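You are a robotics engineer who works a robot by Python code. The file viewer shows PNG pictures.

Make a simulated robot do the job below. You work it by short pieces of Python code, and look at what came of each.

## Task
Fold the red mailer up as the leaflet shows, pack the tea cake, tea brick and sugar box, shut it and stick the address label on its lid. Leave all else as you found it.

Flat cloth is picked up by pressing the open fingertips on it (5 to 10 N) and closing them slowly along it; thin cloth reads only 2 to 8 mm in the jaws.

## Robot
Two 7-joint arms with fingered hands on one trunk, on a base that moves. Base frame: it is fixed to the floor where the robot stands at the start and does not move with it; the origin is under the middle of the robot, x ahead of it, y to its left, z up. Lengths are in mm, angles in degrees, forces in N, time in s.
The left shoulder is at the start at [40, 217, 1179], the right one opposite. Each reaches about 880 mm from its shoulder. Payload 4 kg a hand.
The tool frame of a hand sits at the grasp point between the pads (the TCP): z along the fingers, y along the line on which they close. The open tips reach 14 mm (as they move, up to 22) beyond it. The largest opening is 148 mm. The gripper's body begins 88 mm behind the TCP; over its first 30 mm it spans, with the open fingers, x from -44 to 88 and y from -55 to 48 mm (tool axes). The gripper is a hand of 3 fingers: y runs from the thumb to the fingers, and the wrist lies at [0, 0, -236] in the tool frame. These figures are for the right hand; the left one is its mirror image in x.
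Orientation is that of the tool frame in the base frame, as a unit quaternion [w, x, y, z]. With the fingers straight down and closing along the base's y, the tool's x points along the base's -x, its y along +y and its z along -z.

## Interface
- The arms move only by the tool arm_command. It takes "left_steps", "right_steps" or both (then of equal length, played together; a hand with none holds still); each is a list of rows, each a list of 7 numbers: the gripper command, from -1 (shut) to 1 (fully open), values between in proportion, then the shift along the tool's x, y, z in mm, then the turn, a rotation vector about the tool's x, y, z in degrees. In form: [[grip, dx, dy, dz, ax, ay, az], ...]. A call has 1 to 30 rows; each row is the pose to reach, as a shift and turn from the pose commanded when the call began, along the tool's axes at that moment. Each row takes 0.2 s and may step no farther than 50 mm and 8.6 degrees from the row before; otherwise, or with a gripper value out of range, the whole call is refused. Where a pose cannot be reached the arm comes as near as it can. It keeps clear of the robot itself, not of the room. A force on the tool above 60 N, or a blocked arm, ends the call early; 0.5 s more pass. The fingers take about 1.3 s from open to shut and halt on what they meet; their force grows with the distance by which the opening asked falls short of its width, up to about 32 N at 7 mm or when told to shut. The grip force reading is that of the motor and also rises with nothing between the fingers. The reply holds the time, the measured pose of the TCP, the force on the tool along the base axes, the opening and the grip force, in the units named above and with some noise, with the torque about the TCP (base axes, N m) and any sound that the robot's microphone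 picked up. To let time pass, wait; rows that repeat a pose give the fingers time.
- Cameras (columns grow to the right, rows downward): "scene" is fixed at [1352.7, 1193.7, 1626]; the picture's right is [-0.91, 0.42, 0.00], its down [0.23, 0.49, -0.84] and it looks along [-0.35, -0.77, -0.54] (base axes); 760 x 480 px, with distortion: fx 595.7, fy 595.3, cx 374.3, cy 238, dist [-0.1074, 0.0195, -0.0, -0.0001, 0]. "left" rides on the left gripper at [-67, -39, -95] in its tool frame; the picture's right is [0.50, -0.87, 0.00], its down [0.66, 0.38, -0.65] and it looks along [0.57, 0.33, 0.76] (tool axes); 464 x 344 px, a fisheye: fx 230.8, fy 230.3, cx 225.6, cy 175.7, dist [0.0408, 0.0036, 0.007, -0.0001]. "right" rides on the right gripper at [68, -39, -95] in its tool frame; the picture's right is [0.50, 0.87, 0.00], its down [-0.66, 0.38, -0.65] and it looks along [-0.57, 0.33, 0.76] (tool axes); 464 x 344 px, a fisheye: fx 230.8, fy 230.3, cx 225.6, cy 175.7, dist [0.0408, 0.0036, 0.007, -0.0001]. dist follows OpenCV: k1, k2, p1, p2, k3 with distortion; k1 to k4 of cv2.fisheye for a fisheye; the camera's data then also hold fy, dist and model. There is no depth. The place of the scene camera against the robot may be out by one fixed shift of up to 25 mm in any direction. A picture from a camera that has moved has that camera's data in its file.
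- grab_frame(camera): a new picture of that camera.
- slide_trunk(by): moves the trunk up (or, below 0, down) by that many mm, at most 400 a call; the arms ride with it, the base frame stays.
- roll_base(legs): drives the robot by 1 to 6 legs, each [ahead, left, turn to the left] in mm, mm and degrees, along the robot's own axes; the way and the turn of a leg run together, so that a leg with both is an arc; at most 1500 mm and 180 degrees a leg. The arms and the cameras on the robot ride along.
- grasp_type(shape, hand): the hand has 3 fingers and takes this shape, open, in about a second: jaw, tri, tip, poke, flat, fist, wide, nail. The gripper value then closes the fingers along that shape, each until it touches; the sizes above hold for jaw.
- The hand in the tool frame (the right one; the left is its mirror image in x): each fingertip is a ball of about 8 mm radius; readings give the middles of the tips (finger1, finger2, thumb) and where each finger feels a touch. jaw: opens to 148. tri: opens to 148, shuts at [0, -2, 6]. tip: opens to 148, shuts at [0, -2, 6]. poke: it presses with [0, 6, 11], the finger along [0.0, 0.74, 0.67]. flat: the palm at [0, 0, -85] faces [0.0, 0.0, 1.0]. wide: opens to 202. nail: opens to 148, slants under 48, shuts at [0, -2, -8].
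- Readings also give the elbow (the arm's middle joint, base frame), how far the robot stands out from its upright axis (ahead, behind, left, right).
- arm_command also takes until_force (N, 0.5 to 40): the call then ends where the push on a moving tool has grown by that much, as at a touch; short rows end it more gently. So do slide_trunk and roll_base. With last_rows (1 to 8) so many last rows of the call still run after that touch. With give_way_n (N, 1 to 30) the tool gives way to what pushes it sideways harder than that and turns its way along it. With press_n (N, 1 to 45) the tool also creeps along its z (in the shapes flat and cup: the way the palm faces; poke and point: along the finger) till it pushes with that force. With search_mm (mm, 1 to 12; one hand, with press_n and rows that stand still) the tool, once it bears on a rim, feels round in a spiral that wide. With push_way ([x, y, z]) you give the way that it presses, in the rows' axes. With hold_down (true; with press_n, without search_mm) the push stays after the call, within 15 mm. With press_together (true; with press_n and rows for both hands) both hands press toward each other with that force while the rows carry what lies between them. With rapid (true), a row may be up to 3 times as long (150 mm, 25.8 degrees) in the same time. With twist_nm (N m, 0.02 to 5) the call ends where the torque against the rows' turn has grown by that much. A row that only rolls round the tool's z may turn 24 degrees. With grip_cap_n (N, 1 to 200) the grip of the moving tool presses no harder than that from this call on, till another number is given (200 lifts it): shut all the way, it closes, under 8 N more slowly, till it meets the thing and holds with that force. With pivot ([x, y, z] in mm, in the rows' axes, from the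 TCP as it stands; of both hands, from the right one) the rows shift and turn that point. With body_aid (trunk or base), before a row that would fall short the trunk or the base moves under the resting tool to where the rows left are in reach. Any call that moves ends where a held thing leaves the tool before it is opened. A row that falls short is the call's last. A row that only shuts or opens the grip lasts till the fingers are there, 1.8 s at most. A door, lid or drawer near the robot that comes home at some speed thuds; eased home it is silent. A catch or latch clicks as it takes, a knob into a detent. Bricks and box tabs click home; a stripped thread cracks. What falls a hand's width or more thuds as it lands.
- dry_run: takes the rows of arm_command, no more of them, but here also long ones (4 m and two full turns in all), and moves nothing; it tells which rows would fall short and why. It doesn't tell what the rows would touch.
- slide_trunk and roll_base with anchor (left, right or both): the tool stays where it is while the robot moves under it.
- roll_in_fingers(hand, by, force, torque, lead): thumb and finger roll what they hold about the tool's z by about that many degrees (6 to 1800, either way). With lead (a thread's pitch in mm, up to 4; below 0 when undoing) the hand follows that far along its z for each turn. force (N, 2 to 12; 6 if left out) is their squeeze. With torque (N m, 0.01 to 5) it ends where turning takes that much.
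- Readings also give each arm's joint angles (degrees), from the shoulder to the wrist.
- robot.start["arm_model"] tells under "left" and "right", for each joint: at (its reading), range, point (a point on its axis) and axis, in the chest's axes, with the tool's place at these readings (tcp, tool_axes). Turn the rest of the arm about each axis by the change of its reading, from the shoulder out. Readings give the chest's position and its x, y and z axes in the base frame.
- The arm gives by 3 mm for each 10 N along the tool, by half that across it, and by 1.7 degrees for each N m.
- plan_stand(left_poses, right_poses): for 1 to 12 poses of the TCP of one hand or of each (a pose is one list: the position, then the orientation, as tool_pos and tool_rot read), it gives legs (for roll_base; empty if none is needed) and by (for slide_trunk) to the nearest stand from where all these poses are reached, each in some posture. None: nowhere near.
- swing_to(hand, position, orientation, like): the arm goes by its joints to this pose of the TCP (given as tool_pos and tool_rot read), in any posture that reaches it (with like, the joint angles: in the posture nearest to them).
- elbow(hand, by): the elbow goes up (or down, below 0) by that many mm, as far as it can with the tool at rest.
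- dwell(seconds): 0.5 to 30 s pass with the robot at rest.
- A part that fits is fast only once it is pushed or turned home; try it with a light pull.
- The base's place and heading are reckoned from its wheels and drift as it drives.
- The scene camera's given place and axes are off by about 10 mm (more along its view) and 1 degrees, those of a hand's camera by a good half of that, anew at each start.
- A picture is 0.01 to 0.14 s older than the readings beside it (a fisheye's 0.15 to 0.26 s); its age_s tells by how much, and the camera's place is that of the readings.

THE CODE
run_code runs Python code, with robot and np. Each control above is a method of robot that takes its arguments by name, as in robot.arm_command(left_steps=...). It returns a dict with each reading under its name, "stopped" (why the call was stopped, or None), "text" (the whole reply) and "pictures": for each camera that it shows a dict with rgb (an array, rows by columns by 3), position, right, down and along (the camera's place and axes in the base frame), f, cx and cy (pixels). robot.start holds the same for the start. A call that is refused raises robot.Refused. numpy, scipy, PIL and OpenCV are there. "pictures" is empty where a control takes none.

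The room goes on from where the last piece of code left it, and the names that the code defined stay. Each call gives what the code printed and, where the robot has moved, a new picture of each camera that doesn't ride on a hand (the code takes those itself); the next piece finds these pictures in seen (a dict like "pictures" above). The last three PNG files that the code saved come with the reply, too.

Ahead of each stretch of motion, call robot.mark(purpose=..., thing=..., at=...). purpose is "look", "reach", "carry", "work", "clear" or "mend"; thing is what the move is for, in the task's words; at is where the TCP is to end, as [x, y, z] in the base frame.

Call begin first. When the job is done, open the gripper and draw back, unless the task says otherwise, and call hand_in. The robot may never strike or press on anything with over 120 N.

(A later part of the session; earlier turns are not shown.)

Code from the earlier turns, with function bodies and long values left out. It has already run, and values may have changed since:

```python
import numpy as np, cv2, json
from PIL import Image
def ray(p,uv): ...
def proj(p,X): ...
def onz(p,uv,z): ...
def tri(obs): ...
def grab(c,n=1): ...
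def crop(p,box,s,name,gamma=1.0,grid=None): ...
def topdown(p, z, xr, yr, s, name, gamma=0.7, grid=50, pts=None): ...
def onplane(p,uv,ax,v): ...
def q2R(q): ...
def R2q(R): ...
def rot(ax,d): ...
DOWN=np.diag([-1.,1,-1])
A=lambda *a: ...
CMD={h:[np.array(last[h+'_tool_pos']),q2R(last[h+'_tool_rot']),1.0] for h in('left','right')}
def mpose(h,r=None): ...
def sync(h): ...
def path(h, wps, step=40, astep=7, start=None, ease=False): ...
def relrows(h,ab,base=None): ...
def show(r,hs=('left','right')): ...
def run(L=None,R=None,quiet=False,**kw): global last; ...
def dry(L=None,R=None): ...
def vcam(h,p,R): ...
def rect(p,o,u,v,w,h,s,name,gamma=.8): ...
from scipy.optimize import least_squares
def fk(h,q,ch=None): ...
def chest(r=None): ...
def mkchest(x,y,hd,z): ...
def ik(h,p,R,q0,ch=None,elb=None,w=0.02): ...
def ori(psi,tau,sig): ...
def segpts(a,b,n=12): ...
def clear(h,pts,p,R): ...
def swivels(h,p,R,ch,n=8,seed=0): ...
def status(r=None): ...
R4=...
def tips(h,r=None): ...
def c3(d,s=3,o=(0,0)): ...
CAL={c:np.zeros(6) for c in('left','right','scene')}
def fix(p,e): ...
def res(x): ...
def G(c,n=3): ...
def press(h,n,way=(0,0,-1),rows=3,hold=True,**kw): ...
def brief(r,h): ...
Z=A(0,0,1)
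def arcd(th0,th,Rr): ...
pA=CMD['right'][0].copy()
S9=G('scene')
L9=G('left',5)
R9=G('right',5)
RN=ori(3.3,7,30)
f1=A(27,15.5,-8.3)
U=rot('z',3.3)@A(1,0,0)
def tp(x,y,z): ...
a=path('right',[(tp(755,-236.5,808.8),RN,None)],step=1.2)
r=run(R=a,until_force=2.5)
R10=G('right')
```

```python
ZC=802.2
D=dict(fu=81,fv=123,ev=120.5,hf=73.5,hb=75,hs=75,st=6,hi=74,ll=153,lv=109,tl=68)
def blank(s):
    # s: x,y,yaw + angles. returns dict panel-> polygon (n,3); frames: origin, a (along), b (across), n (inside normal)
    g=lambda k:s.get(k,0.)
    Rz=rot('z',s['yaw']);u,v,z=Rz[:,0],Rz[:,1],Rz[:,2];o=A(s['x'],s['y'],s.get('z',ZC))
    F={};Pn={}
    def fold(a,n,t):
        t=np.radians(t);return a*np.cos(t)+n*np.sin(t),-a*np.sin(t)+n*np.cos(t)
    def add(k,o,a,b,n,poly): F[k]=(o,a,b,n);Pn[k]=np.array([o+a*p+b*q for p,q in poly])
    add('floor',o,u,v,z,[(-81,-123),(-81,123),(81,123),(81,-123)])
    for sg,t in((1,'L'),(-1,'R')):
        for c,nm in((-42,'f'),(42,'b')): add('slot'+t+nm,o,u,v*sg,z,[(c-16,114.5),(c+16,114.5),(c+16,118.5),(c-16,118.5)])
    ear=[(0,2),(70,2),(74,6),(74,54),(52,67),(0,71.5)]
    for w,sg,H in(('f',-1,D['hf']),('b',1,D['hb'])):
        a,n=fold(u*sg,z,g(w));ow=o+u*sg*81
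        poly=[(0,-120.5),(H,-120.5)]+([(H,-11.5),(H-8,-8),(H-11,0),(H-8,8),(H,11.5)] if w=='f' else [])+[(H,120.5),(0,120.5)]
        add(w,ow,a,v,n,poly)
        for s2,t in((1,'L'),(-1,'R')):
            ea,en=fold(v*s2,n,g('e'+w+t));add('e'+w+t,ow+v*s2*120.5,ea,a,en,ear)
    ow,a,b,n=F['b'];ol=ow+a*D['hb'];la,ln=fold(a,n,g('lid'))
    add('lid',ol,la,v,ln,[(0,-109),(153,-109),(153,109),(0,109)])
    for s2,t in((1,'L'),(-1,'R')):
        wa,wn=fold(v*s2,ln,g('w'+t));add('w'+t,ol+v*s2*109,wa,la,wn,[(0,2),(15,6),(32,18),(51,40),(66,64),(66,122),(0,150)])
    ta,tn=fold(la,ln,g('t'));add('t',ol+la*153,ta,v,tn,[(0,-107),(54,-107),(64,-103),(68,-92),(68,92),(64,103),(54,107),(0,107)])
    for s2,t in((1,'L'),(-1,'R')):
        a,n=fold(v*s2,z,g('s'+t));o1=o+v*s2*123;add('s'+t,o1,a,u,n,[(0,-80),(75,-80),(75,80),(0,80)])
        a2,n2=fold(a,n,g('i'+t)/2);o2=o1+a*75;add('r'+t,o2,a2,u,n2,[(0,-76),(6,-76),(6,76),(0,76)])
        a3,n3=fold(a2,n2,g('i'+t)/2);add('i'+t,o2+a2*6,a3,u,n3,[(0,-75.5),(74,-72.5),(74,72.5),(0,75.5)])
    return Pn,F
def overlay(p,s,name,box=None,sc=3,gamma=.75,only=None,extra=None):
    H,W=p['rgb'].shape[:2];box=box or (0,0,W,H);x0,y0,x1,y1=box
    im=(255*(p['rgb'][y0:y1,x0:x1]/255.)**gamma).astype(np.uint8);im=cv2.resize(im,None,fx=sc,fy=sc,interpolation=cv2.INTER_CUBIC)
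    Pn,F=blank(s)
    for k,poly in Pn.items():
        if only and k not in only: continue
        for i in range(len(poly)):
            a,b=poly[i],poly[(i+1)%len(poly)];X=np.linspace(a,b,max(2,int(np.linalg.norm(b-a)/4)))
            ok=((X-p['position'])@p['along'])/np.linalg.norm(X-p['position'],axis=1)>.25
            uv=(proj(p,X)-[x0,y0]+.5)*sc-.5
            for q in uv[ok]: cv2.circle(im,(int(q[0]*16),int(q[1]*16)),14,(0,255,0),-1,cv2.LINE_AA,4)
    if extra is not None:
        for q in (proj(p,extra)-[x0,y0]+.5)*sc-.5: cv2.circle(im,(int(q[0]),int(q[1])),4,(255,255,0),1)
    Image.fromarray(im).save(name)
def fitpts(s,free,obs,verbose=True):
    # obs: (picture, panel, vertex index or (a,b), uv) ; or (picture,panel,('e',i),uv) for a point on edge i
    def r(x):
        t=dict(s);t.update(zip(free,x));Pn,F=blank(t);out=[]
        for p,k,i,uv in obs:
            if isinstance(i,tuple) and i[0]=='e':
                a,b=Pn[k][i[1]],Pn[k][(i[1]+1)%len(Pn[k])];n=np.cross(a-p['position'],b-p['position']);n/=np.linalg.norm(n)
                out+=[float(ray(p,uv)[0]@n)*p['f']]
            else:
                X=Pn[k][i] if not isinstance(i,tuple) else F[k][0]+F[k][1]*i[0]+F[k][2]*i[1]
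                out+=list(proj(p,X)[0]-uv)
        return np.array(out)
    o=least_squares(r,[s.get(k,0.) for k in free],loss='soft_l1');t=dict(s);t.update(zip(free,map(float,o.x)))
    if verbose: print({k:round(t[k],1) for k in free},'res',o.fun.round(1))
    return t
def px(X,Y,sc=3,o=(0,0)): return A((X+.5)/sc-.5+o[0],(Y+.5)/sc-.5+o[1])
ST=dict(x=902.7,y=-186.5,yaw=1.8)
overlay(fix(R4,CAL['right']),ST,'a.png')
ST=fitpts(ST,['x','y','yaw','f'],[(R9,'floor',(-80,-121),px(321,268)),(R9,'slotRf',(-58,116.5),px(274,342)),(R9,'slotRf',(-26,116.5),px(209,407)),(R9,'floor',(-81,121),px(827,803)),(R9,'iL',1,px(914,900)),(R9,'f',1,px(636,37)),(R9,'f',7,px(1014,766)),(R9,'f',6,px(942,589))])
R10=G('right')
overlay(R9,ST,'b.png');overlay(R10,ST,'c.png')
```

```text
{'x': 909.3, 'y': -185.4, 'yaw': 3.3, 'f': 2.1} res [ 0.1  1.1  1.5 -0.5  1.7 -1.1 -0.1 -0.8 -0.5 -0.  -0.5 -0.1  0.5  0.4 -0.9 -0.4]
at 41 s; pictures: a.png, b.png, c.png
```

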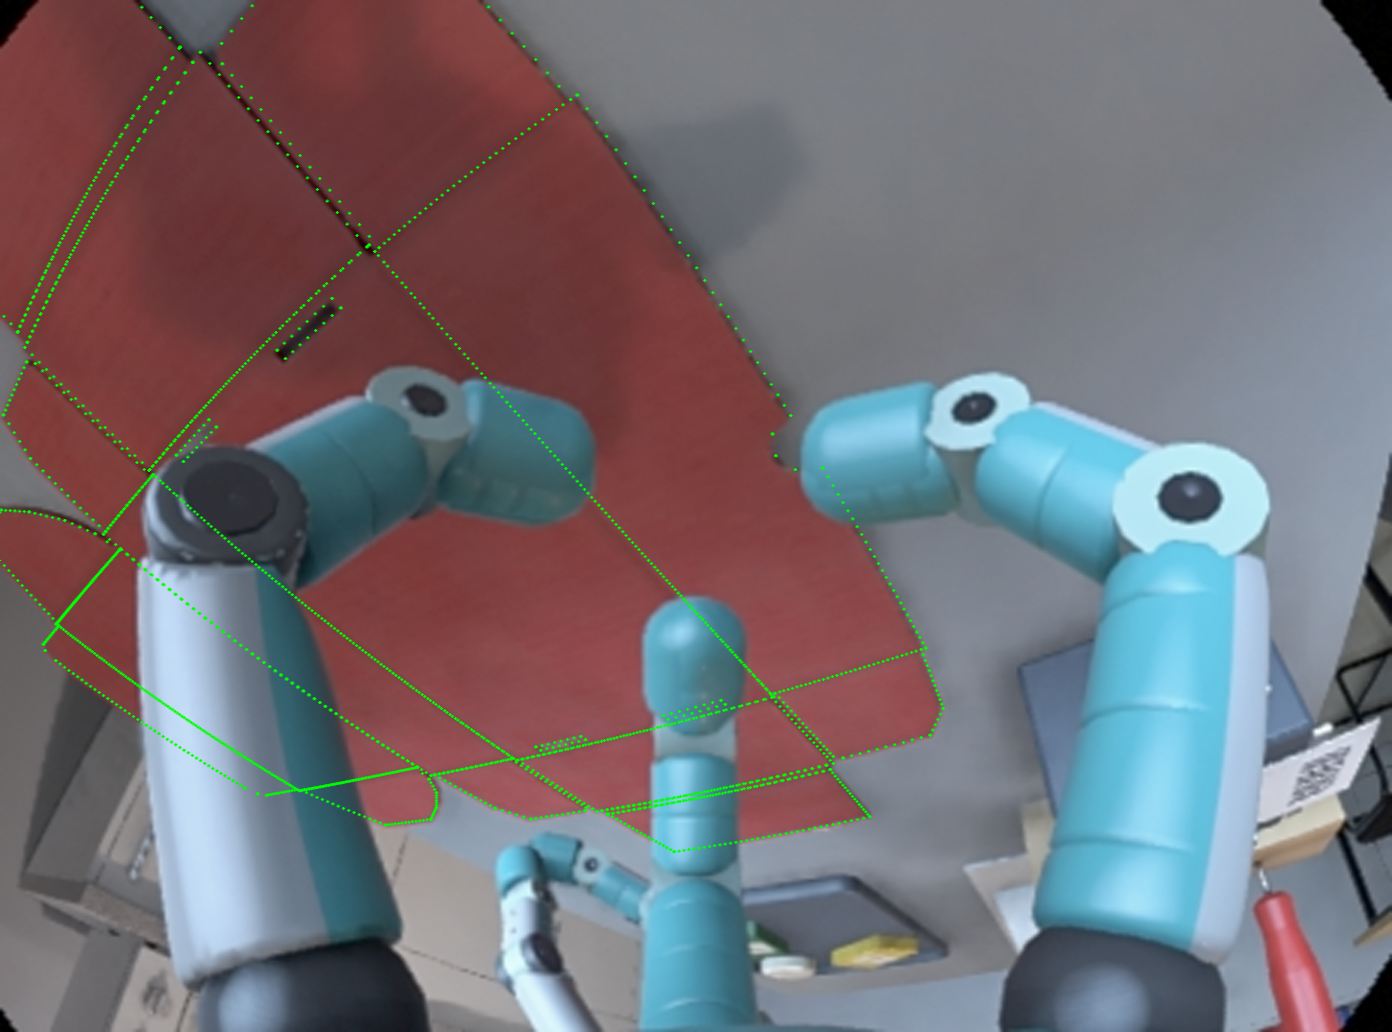

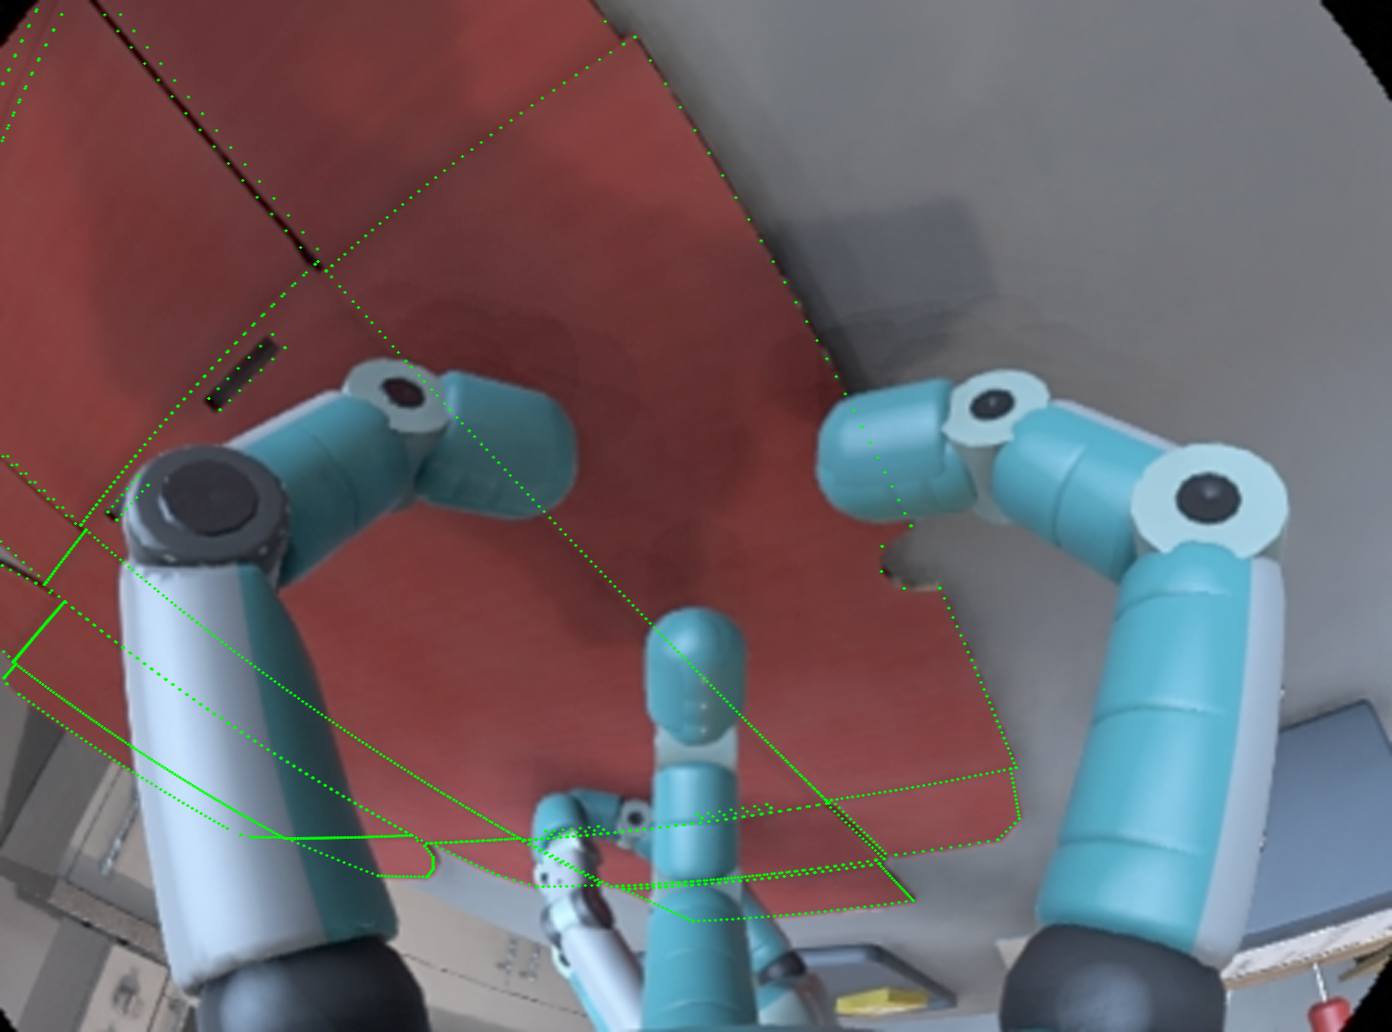

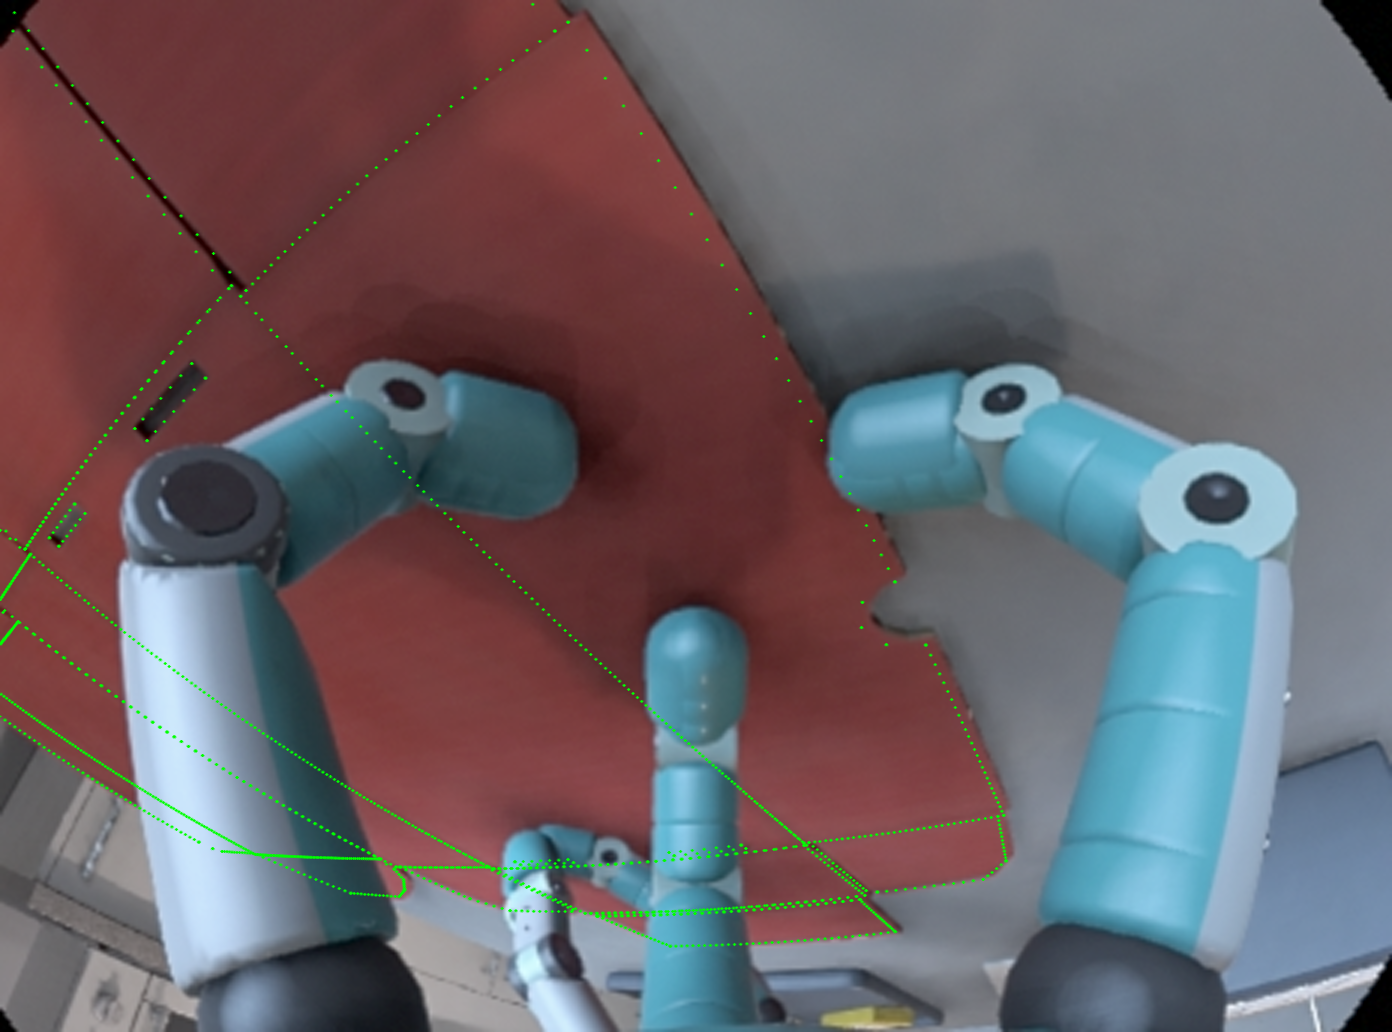

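```python
L10=G('left',5)
a=topdown(L9,802.2,(730,850),(-260,-150),6,None,grid=10);b=topdown(L10,802.2,(730,850),(-260,-150),6,None,grid=10)
Image.fromarray(np.hstack([a,b])).save('a.png')
ST2=fitpts(ST,['x','y','yaw','f'],[(R10,'floor',(-80,-121),px(241,288)),(R10,'slotRf',(-58,116.5),px(200,369)),(R10,'slotRf',(-26,116.5),px(141,434)),(R10,'iL',1,px(899,929)),(R10,'f',1,px(586,11)),(R10,'f',7,px(1009,808)),(R10,'f',6,px(935,628)),(R10,'f',2,px(905,573))])
crop(R10,(0,0,464,344),3,'b.png',.75)
```

```text
{'x': 907.1, 'y': -185.4, 'yaw': 3.3, 'f': 0.4} res [ 0.1  0.9  0.9 -1.1  1.  -1.   0.2  0.6 -0.3 -0.1  0.1 -0.2 -0.4  1.9 -0.4 -1.1]
at 41 s; pictures: a.png, b.png
```

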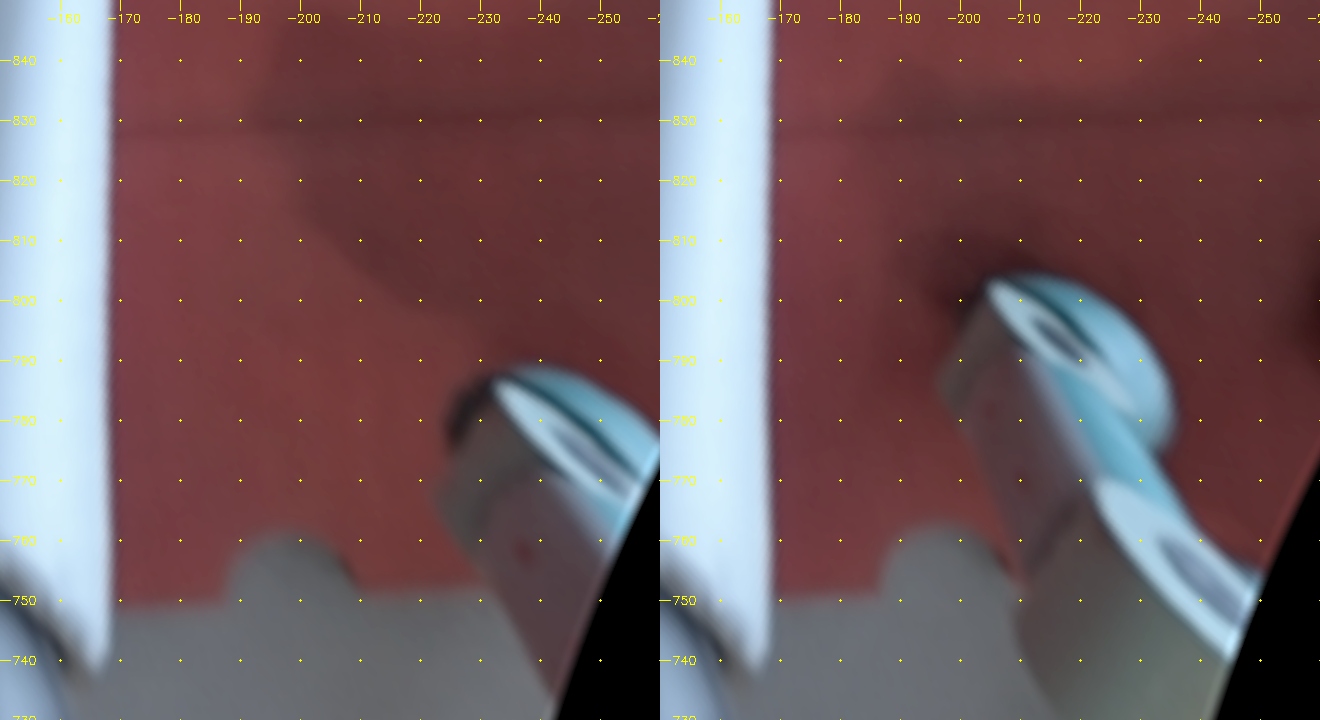

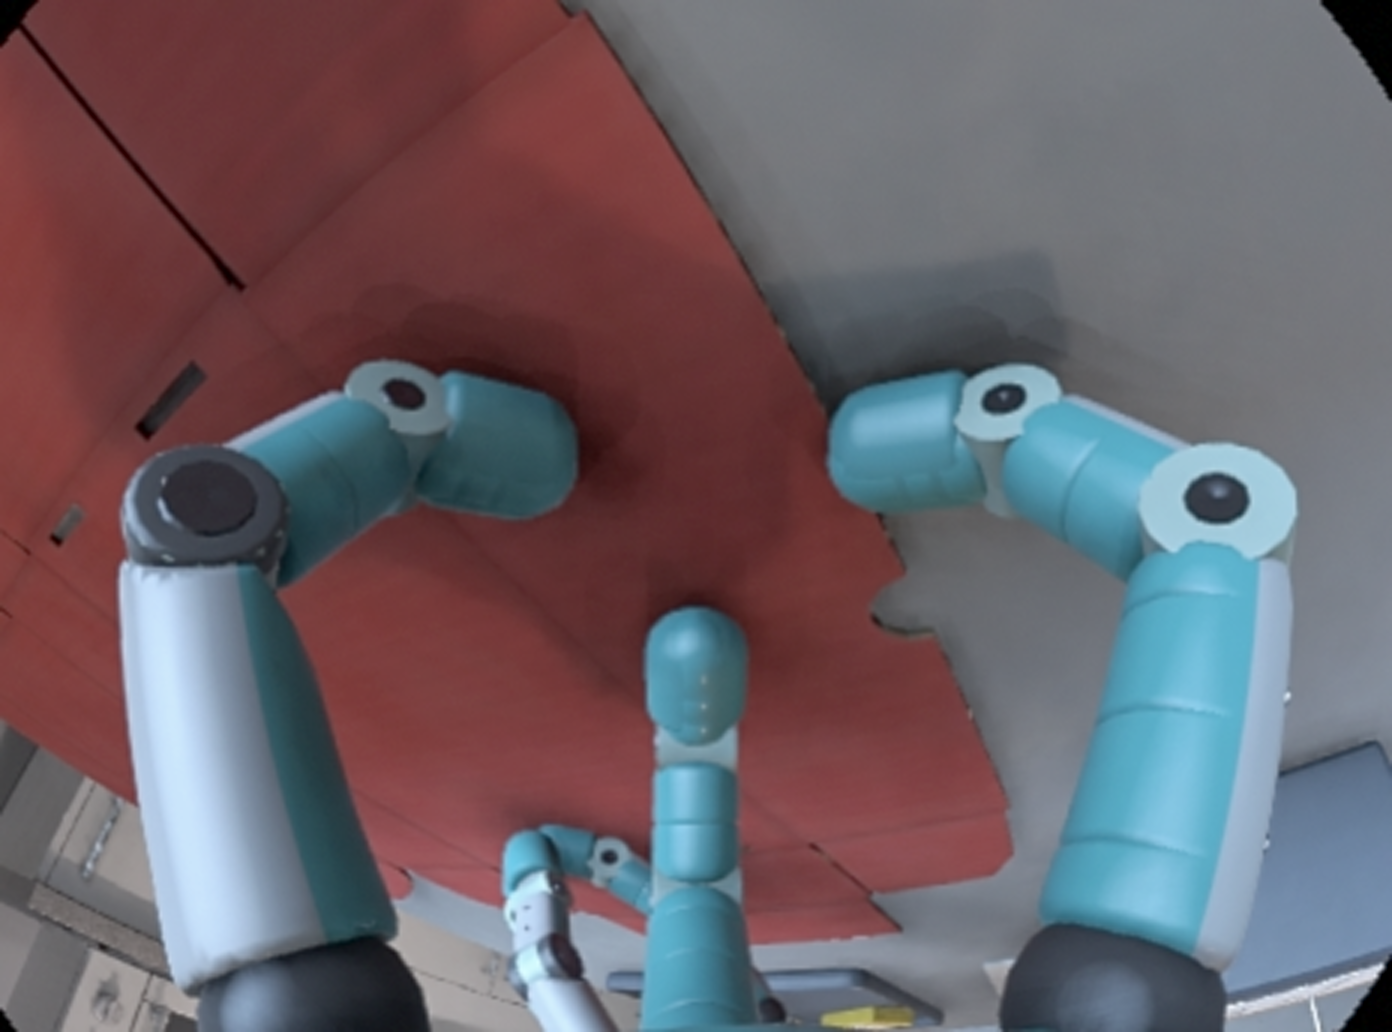

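```python
robot.mark(purpose='work',thing='red mailer floor',at=[910,-102,815])
r=press('left',25,rows=4)
sync('right')
p0,R0c,_=CMD['right'];c=p0+R0c@A(27.5,15.5,-8.2)
RN=ori(3.3,9,30);p1=c-RN@A(27.5,15.5,-8.2)+A(0,0,-.2)
robot.mark(purpose='work',thing='red mailer front wall',at=(p1+A(2,0,8)).tolist())
g=CMD['right'][2]
a=[(p1,RN,g)]*5+[(p1+A(0,0,z),RN,g) for z in(2,4,6,8,8,8,8)]
r=run(R=a,press_n=6,push_way=(R0c.T@U).tolist());brief(r,'right');print(r['right_fingertips'])
R11=G('right');overlay(R11,ST2,'a.png')
```

```text
t 41.7 stopped: None
  left [ 911.  -101.2  816.5] err [-2.3  0.6 -1. ] aerr 0.1 F [-2.2, 2.9, 23.5] w 0.0 gf 31.7 elb [613.3, 163.9, 1116.4] q [71, -3, -106, 46, -125, 37, -37]
  extra {'left_mean force': [-0.42, 2.1, 18.69], 'left_still pressing with': 25, 'left_touch': [None, [22.2, 12.8, -1.7], None], 'right_mean force': [-1.64, -0.41, 0.88], 'right_touch': [[22.2, 14.6, -0.2], None, None], "left joints allow a turn about the tool's z of": [140.0, -240.0]}
t 44.8 stopped: None
  right [ 786.1 -237.2  811.3] err [ 3.5 -0.3 -2.3] aerr 0.5 F [-6.2, -1.7, -1.8] w 48.1 gf 0.1 elb [557.1, -418.7, 1138.1] q [71, 38, -95, 85, -134, 78, 87]
  extra {'left_mean force': [-1.16, 2.22, 23.95], 'left_still pressing with': 25, 'left_touch': [None, [22.8, 12.9, -2.2], None], 'right_mean force': [-4.75, -0.97, -1.23], 'right_touch': [[23.1, 14.3, -0.3], None, None], "right joints allow a turn about the tool's z of": [110.0, -270.0]}
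right tips [ 754.  -239.8  814.5] F [-6.2, -1.7, -1.8] mean [-4.75, -0.97, -1.23] touch [[23.1, 14.3, -0.3], None, None]
[[27.5, 15.1, -8.1], [-26.7, 16.0, -8.8], [-0.3, -30.4, -8.1]]
at 45 s; pictures: scene, a.png
```

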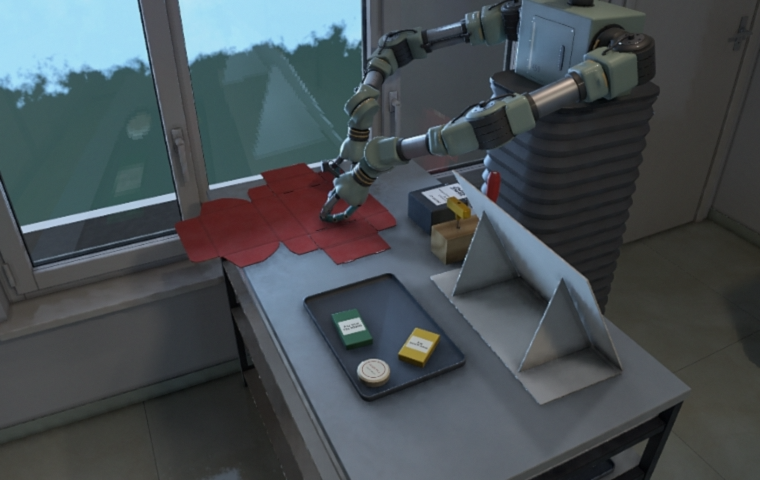

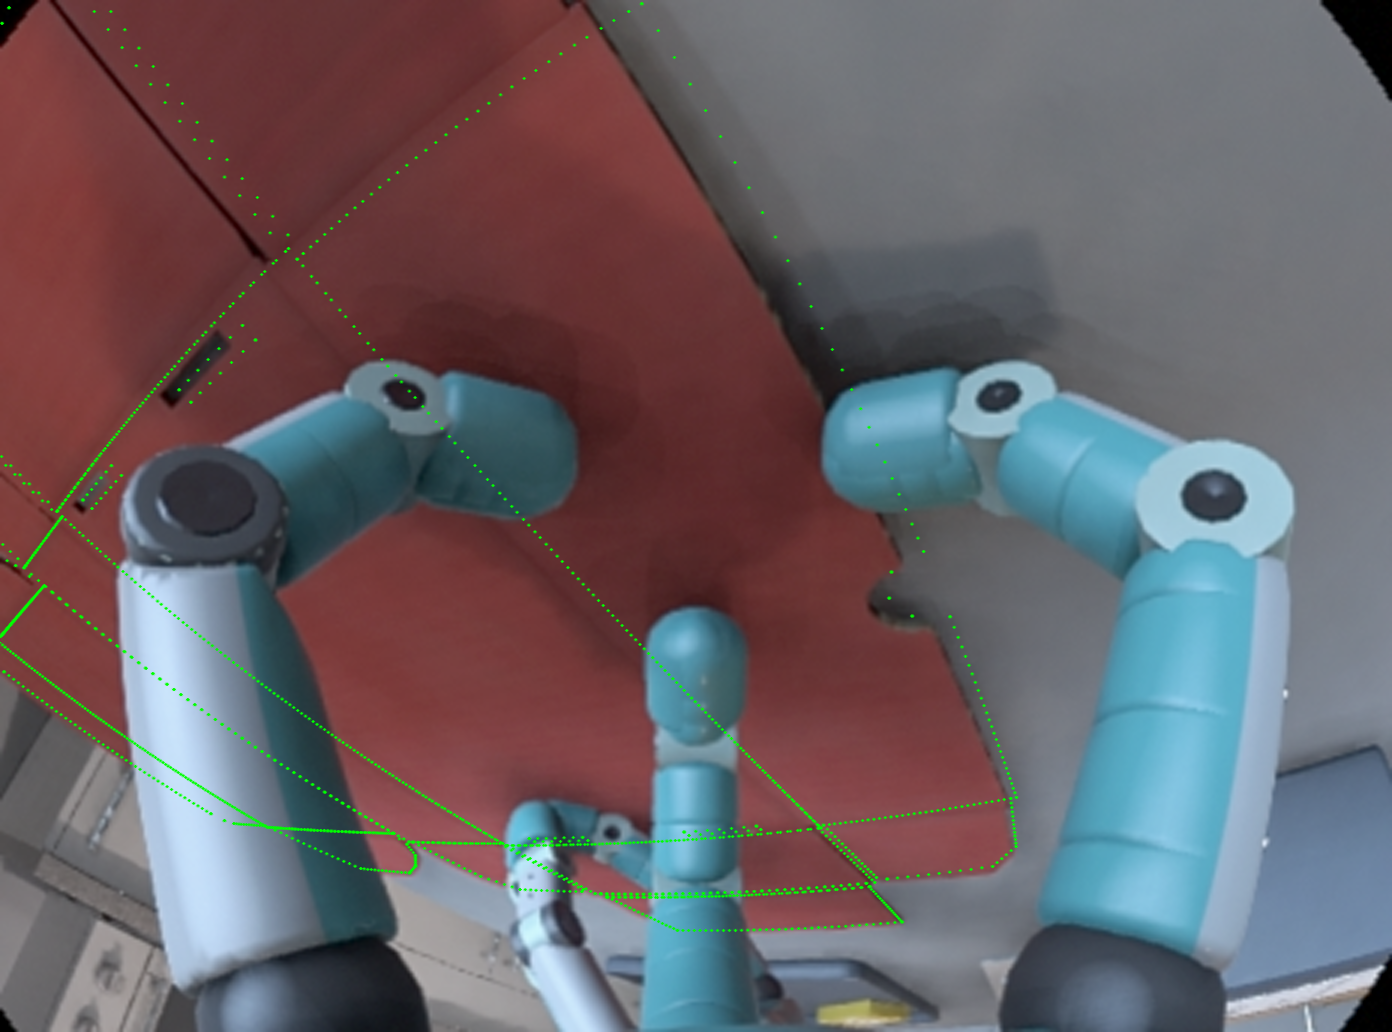

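```python
U=rot('z',4.3)@A(1,0,0)
p1,Rc,g=CMD['right']
a=[(p1+arcd(4,t,72),Rc,g) for t in(7,10,13,16,19,22,25,25,25)]
way=U*np.cos(np.radians(10))-Z*np.sin(np.radians(10))
r=run(R=a,press_n=6,push_way=(Rc.T@way).tolist(),until_force=None) if 0 else run(R=a,press_n=6,push_way=(Rc.T@way).tolist())
brief(r,'right');print(r['right_fingertips'])
R12=G('right');overlay(R12,dict(ST2,f=25,x=911,yaw=4.3),'a.png')
```

```text
t 47.0 stopped: None
  right [ 805.7 -234.5  837. ] err [13.   2.2  0.3] aerr 0.3 F [0.5, 0.1, 0.1] w 47.3 gf 0.0 elb [566.5, -412.9, 1149.8] q [74, 37, -95, 83, -132, 81, 84]
  extra {'left_mean force': [-0.96, 1.93, 24.6], 'left_still pressing with': 25, 'left_touch': [None, [22.1, 13.1, -2.0], None], 'right_mean force': [0.21, 0.08, 0.04], "right joints allow a turn about the tool's z of": [110.0, -270.0]}
right tips [ 773.5 -236.8  840.3] F [0.5, 0.1, 0.1] mean [0.21, 0.08, 0.04] touch None
[[27.3, 15.4, -8.3], [-26.7, 16.0, -8.8], [-0.3, -30.4, -8.1]]
at 47 s; pictures: scene, a.png
```

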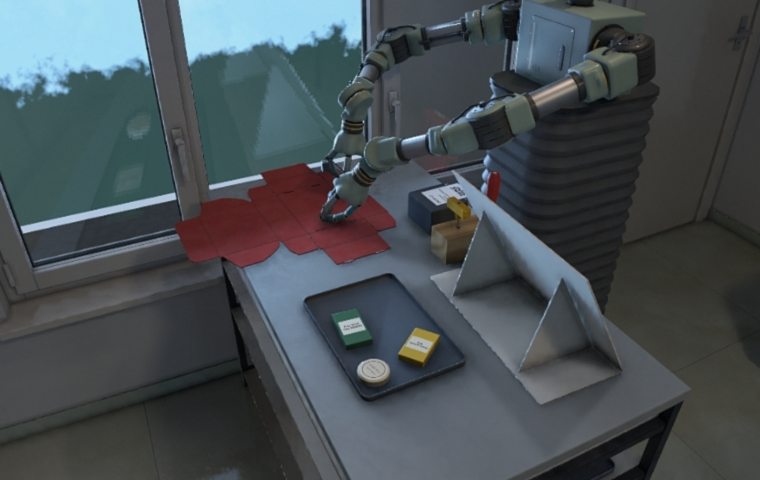

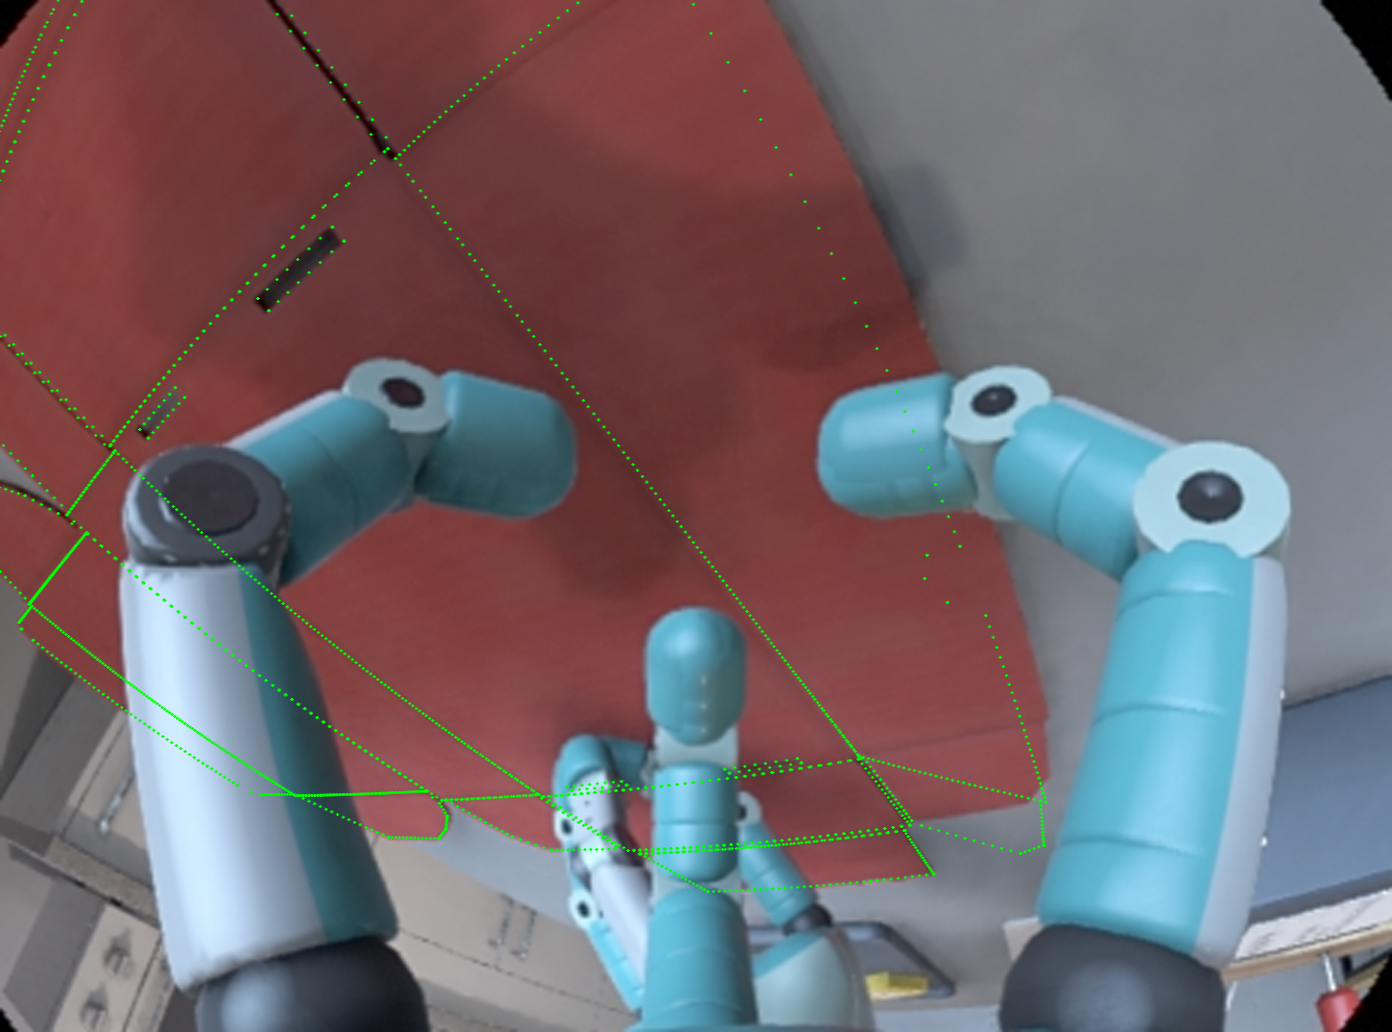

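```python
ST=fitpts(dict(ST2,x=911,yaw=4.3),['x','y','yaw','f'],[(R12,'floor',(-80,-121),px(392,156)),(R12,'slotRf',(-58,116.5),px(336,232)),(R12,'slotRf',(-26,116.5),px(260,305)),(R12,'iL',1,px(935,875)),(R12,'f',7,px(1049,717)),(R12,'floor',(-81,121),px(860,757)),(R12,'f',('e',1),px(765,2)),(R12,'f',('e',1),px(922,320)),(R12,'f',('e',0),px(610,2))])
ST11=fitpts(ST,['x','y','yaw','f'],[(R11,'floor',(-80,-121),px(264,259)),(R11,'slotRf',(-58,116.5),px(224,336)),(R11,'slotRf',(-26,116.5),px(166,401)),(R11,'iL',1,px(903,921)),(R11,'f',1,px(581,6)),(R11,'f',6,px(934,628)),(R11,'f',2,px(902,565))])
L12=G('left',5)
a=topdown(L10,802.2,(730,850),(-260,-150),6,None,grid=10);b=topdown(L12,802.2,(730,850),(-260,-150),6,None,grid=10)
Image.fromarray(np.hstack([a,b])).save('a.png');overlay(R12,ST,'b.png')
```

```text
{'x': 911.3, 'y': -185.5, 'yaw': 4.3, 'f': -0.1} res [-1.   1.2  0.3  0.6  0.7 -0.2 -0.8 -0.5  0.6 -0.1 -0.7 -0.3  1.   0.1  0.7]
{'x': 910.8, 'y': -186.7, 'yaw': 4.2, 'f': 4.5} res [ 1.   1.4  1.6 -0.2  1.5 -0.7 -0.5 -0.2 -0.6 -0.9 -0.6  0.3 -0.3 -0.6]
at 47 s; pictures: a.png, b.png
```

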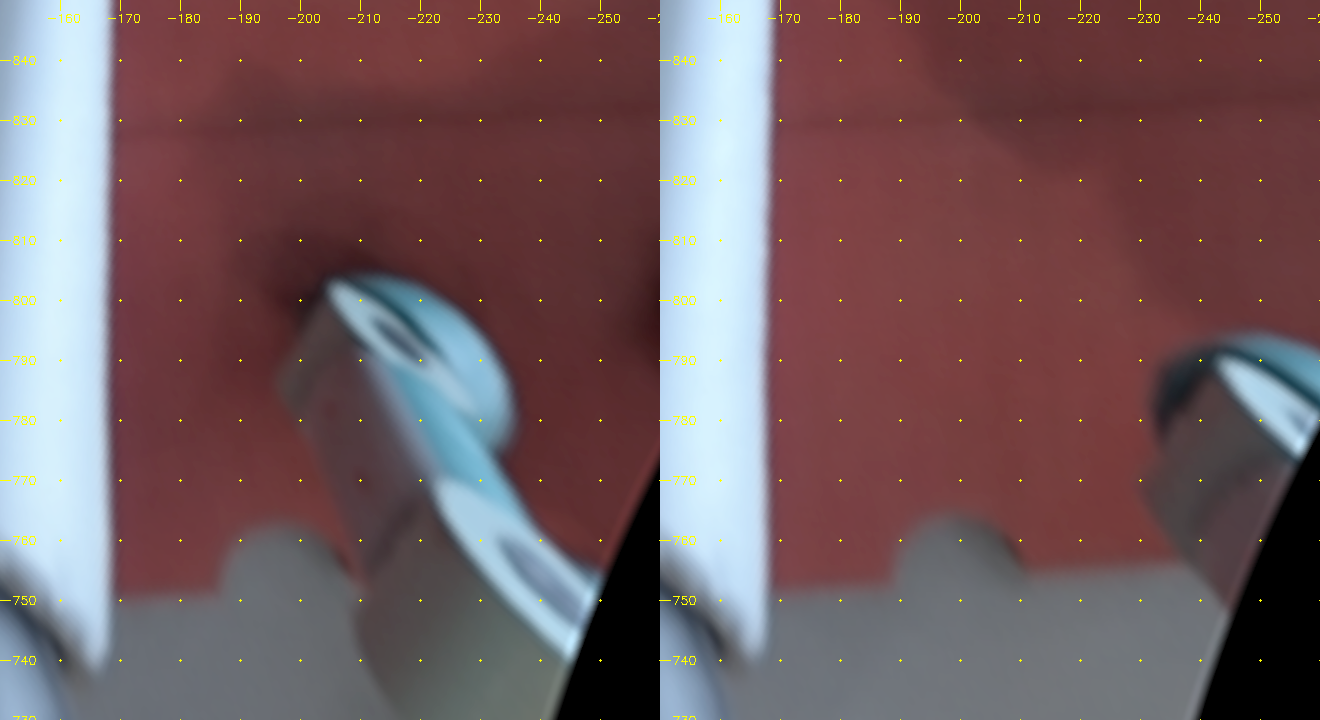

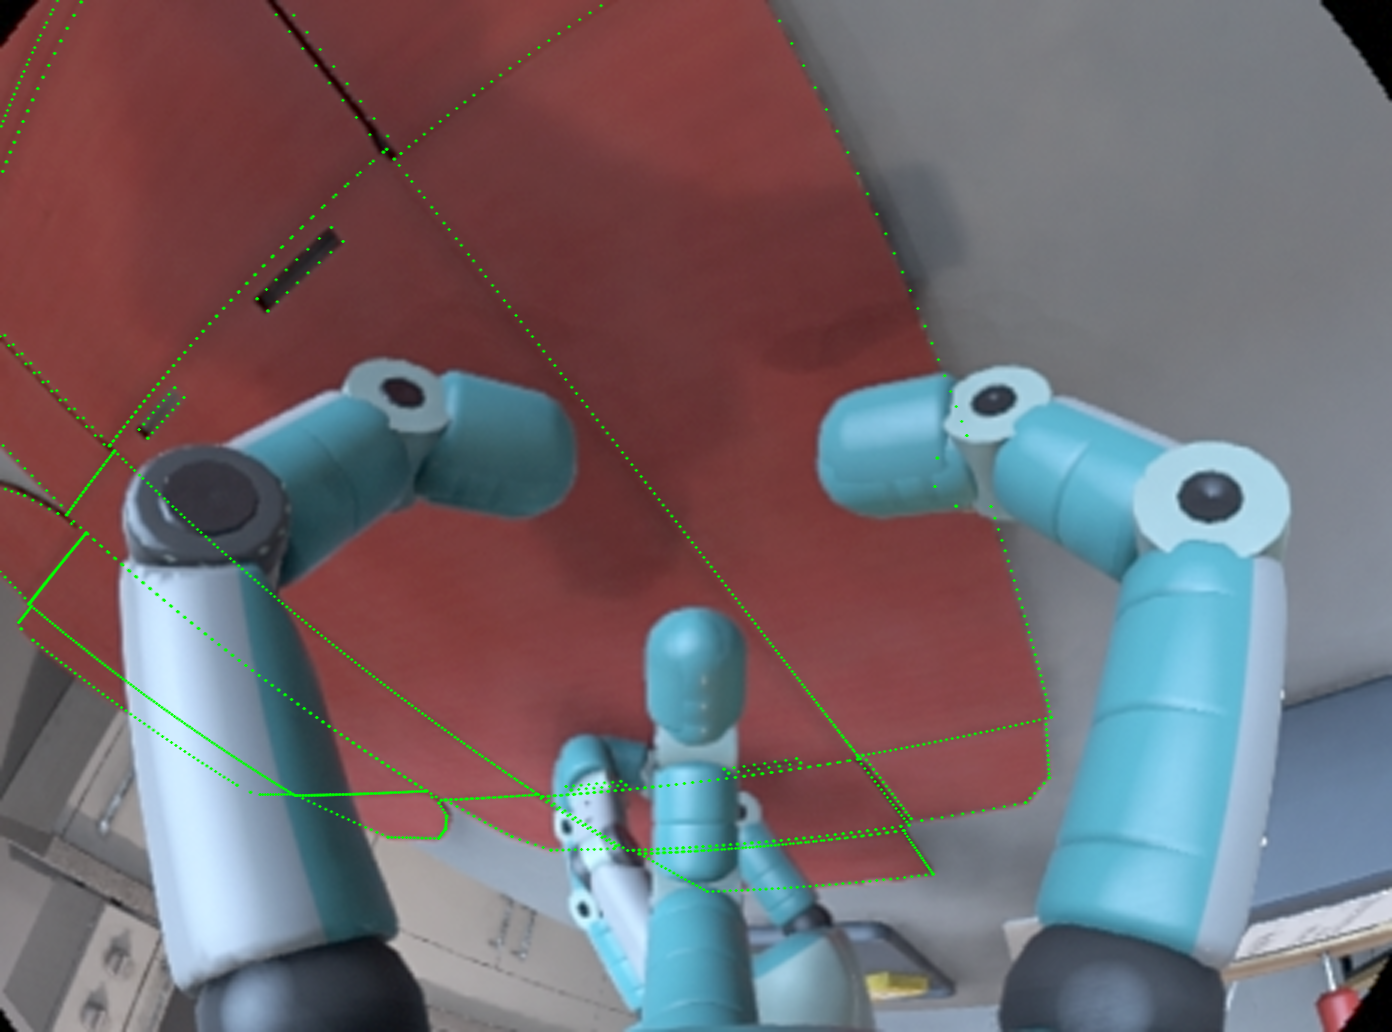

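```python
def bx(u,v,z,s=None):
    s=s or ST; return A(s['x'],s['y'],0)+rot('z',s['yaw'])@A(u,v,0)+A(0,0,z)
ST['f']=0
sync('right');g=CMD['right'][2]
cornA=A(19.9,18.3,-.5)
def RB(yaw,roll,tilt=6): return rot('z',ST['yaw']+yaw)@rot('x',roll)@rot('y',-tilt)@rot('z',-30)@DOWN
FT=np.array([[27.2,15.6,-8.3],[-26.7,16,-8.8],[-.3,-30.4,-8.1]])
for yaw,roll,z in((-6,-1.5,0),(-6,7,9),(3,7,9)):
    R=RB(yaw,roll);p=bx(-154.5,25,801+z)-R@cornA
    print(((FT@R.T+p)-bx(0,0,0))@rot('z',ST['yaw']))
R=RB(-6,-1.5);p=bx(-160,25,805)-R@cornA
a=path('right',[(p+A(0,0,14),R,None),(p,R,None,2)]);d=dry(R=a)
robot.mark(purpose='mend',thing='red mailer front wall',at=p.tolist())
r=run(R=a);sync('right')
r=run(R=path('right',[(CMD['right'][0]-A(0,0,8),None,None)],step=1),until_force=2);print(tips('right'))
R13=G('right');overlay(R13,ST,'a.png')
```

```text
[[-162.7   27.4  807.9]
 [-119.2   -3.8  814. ]
 [-167.5  -26.   809.2]]
[[-162.9   26.3  817.1]
 [-119.4   -5.4  819.2]
 [-167.6  -26.6  810.4]]
[[-163.    25.   817.1]
 [-115.     0.4  819.2]
 [-159.3  -28.   810.4]]
every row is in reach
right fingertips at the last pose, as now bent (base frame): [[742.0, -172.0, 811.0], [788.0, -199.0, 816.0], [741.0, -225.0, 812.0]]
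t 50.4 stopped: None
  right [ 757.9 -198.6  804.8] err [ 0.7 -0.1 -1.2] aerr 0.1 F [0.0, -0.4, -0.4] w 47.3 gf 0.0 elb [553.3, -399.1, 1099.1] q [63, 35, -84, 89, -146, 94, 150]
  extra {'left_still pressing with': 25, 'left_touch': [None, [22.2, 13.5, -2.2], None], "right joints allow a turn about the tool's z of": [30.0, -350.0]}
t 52.1 stopped: stopped in row 6 (right hand): the force on the tool changed by as much as was asked; the commanded pose now lies on the row's line, as far along as the tool got
  right [ 758.1 -198.3  800.8] err [0.2 0.3 4. ] aerr 0.2 F [0.1, 0.0, 1.2] w 47.7 gf 0.1 elb [551.8, -397.8, 1097.3] q [62, 34, -84, 89, -146, 93, 150]
  extra {'left_still pressing with': 25, 'left_touch': [None, [22.2, 13.2, -2.4], None], "right joints allow a turn about the tool's z of": [30.0, -350.0], 'stopped in row 6 (right hand)': "the force on the tool changed by as much as was asked; the commanded pose now lies on the row's line, as far along as the tool got"}
[[ 742.2 -170.7  806.8]
 [ 788.2 -198.5  812.8]
 [ 741.6 -224.1  807.9]]
at 52 s; pictures: scene, a.png
```

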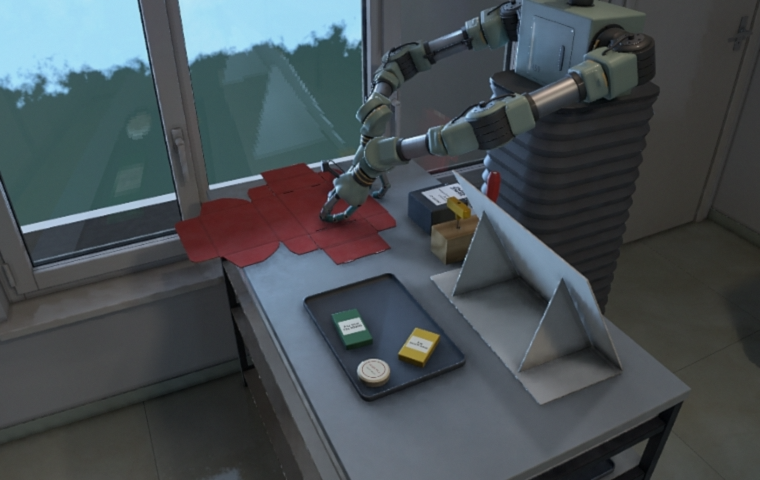

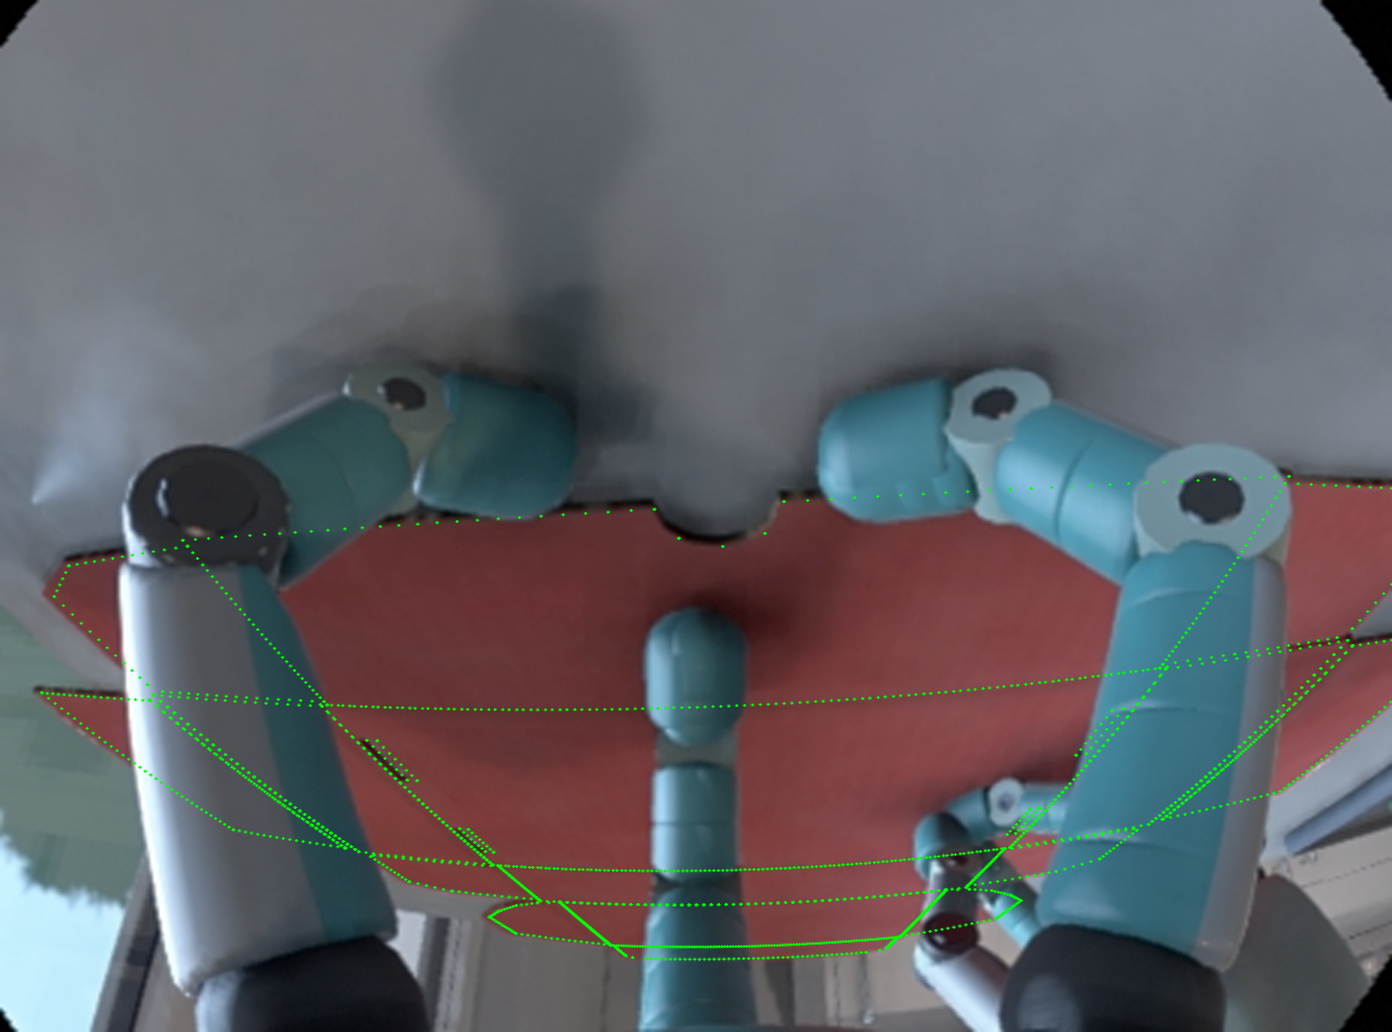

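```python
robot.mark(purpose='work',thing='red mailer front wall',at=[768,-198,808])
p0,Rc,g=CMD['right'];c0=p0+Rc@cornA;U=rot('z',ST['yaw'])@A(1,0,0)
dR=Rc@RB(-6,-1.5).T
def rowB(yaw,roll,z,x=0):
    R=dR@RB(yaw,roll);return (c0+A(0,0,z)+U*x-R@cornA,R,g)
a=[rowB(-6,-1.5,.2,2),rowB(-6,-1.5,.2,3)]+[rowB(-6,-1.5,.2,3)]*4
a+=[rowB(-6,-1.5+9.5*max(0,(t-.15)/.85),11*t,3) for t in(.25,.5,.75,1)]
a+=[rowB(y,8,11,3) for y in(-3,0,3,3,3,3)]
r=run(R=a,press_n=10,push_way=(Rc.T@U).tolist());print(tips('right'))
R14=G('right');overlay(R14,dict(ST,f=7),'a.png')
```

```text
t 56.0 stopped: None
  right [ 775.4 -196.   808.5] err [10.4  0.4  1. ] aerr 0.6 F [-5.9, -0.4, -0.6] w 47.7 gf 0.1 elb [545.9, -408.4, 1093.2] q [61, 36, -78, 83, -135, 86, 134]
  extra {'left_mean force': [4.61, -0.93, 23.33], 'left_still pressing with': 25, 'left_touch': [None, [21.2, 12.5, -2.5], None], 'right_mean force': [-5.24, 1.22, -0.08], 'right_touch': [None, None, [-5.6, -30.6, -3.6]], "right joints allow a turn about the tool's z of": [60.0, -320.0]}
[[ 756.4 -172.1  818.2]
 [ 804.8 -194.   819.5]
 [ 761.5 -227.   810.7]]
at 56 s; pictures: scene, a.png
```

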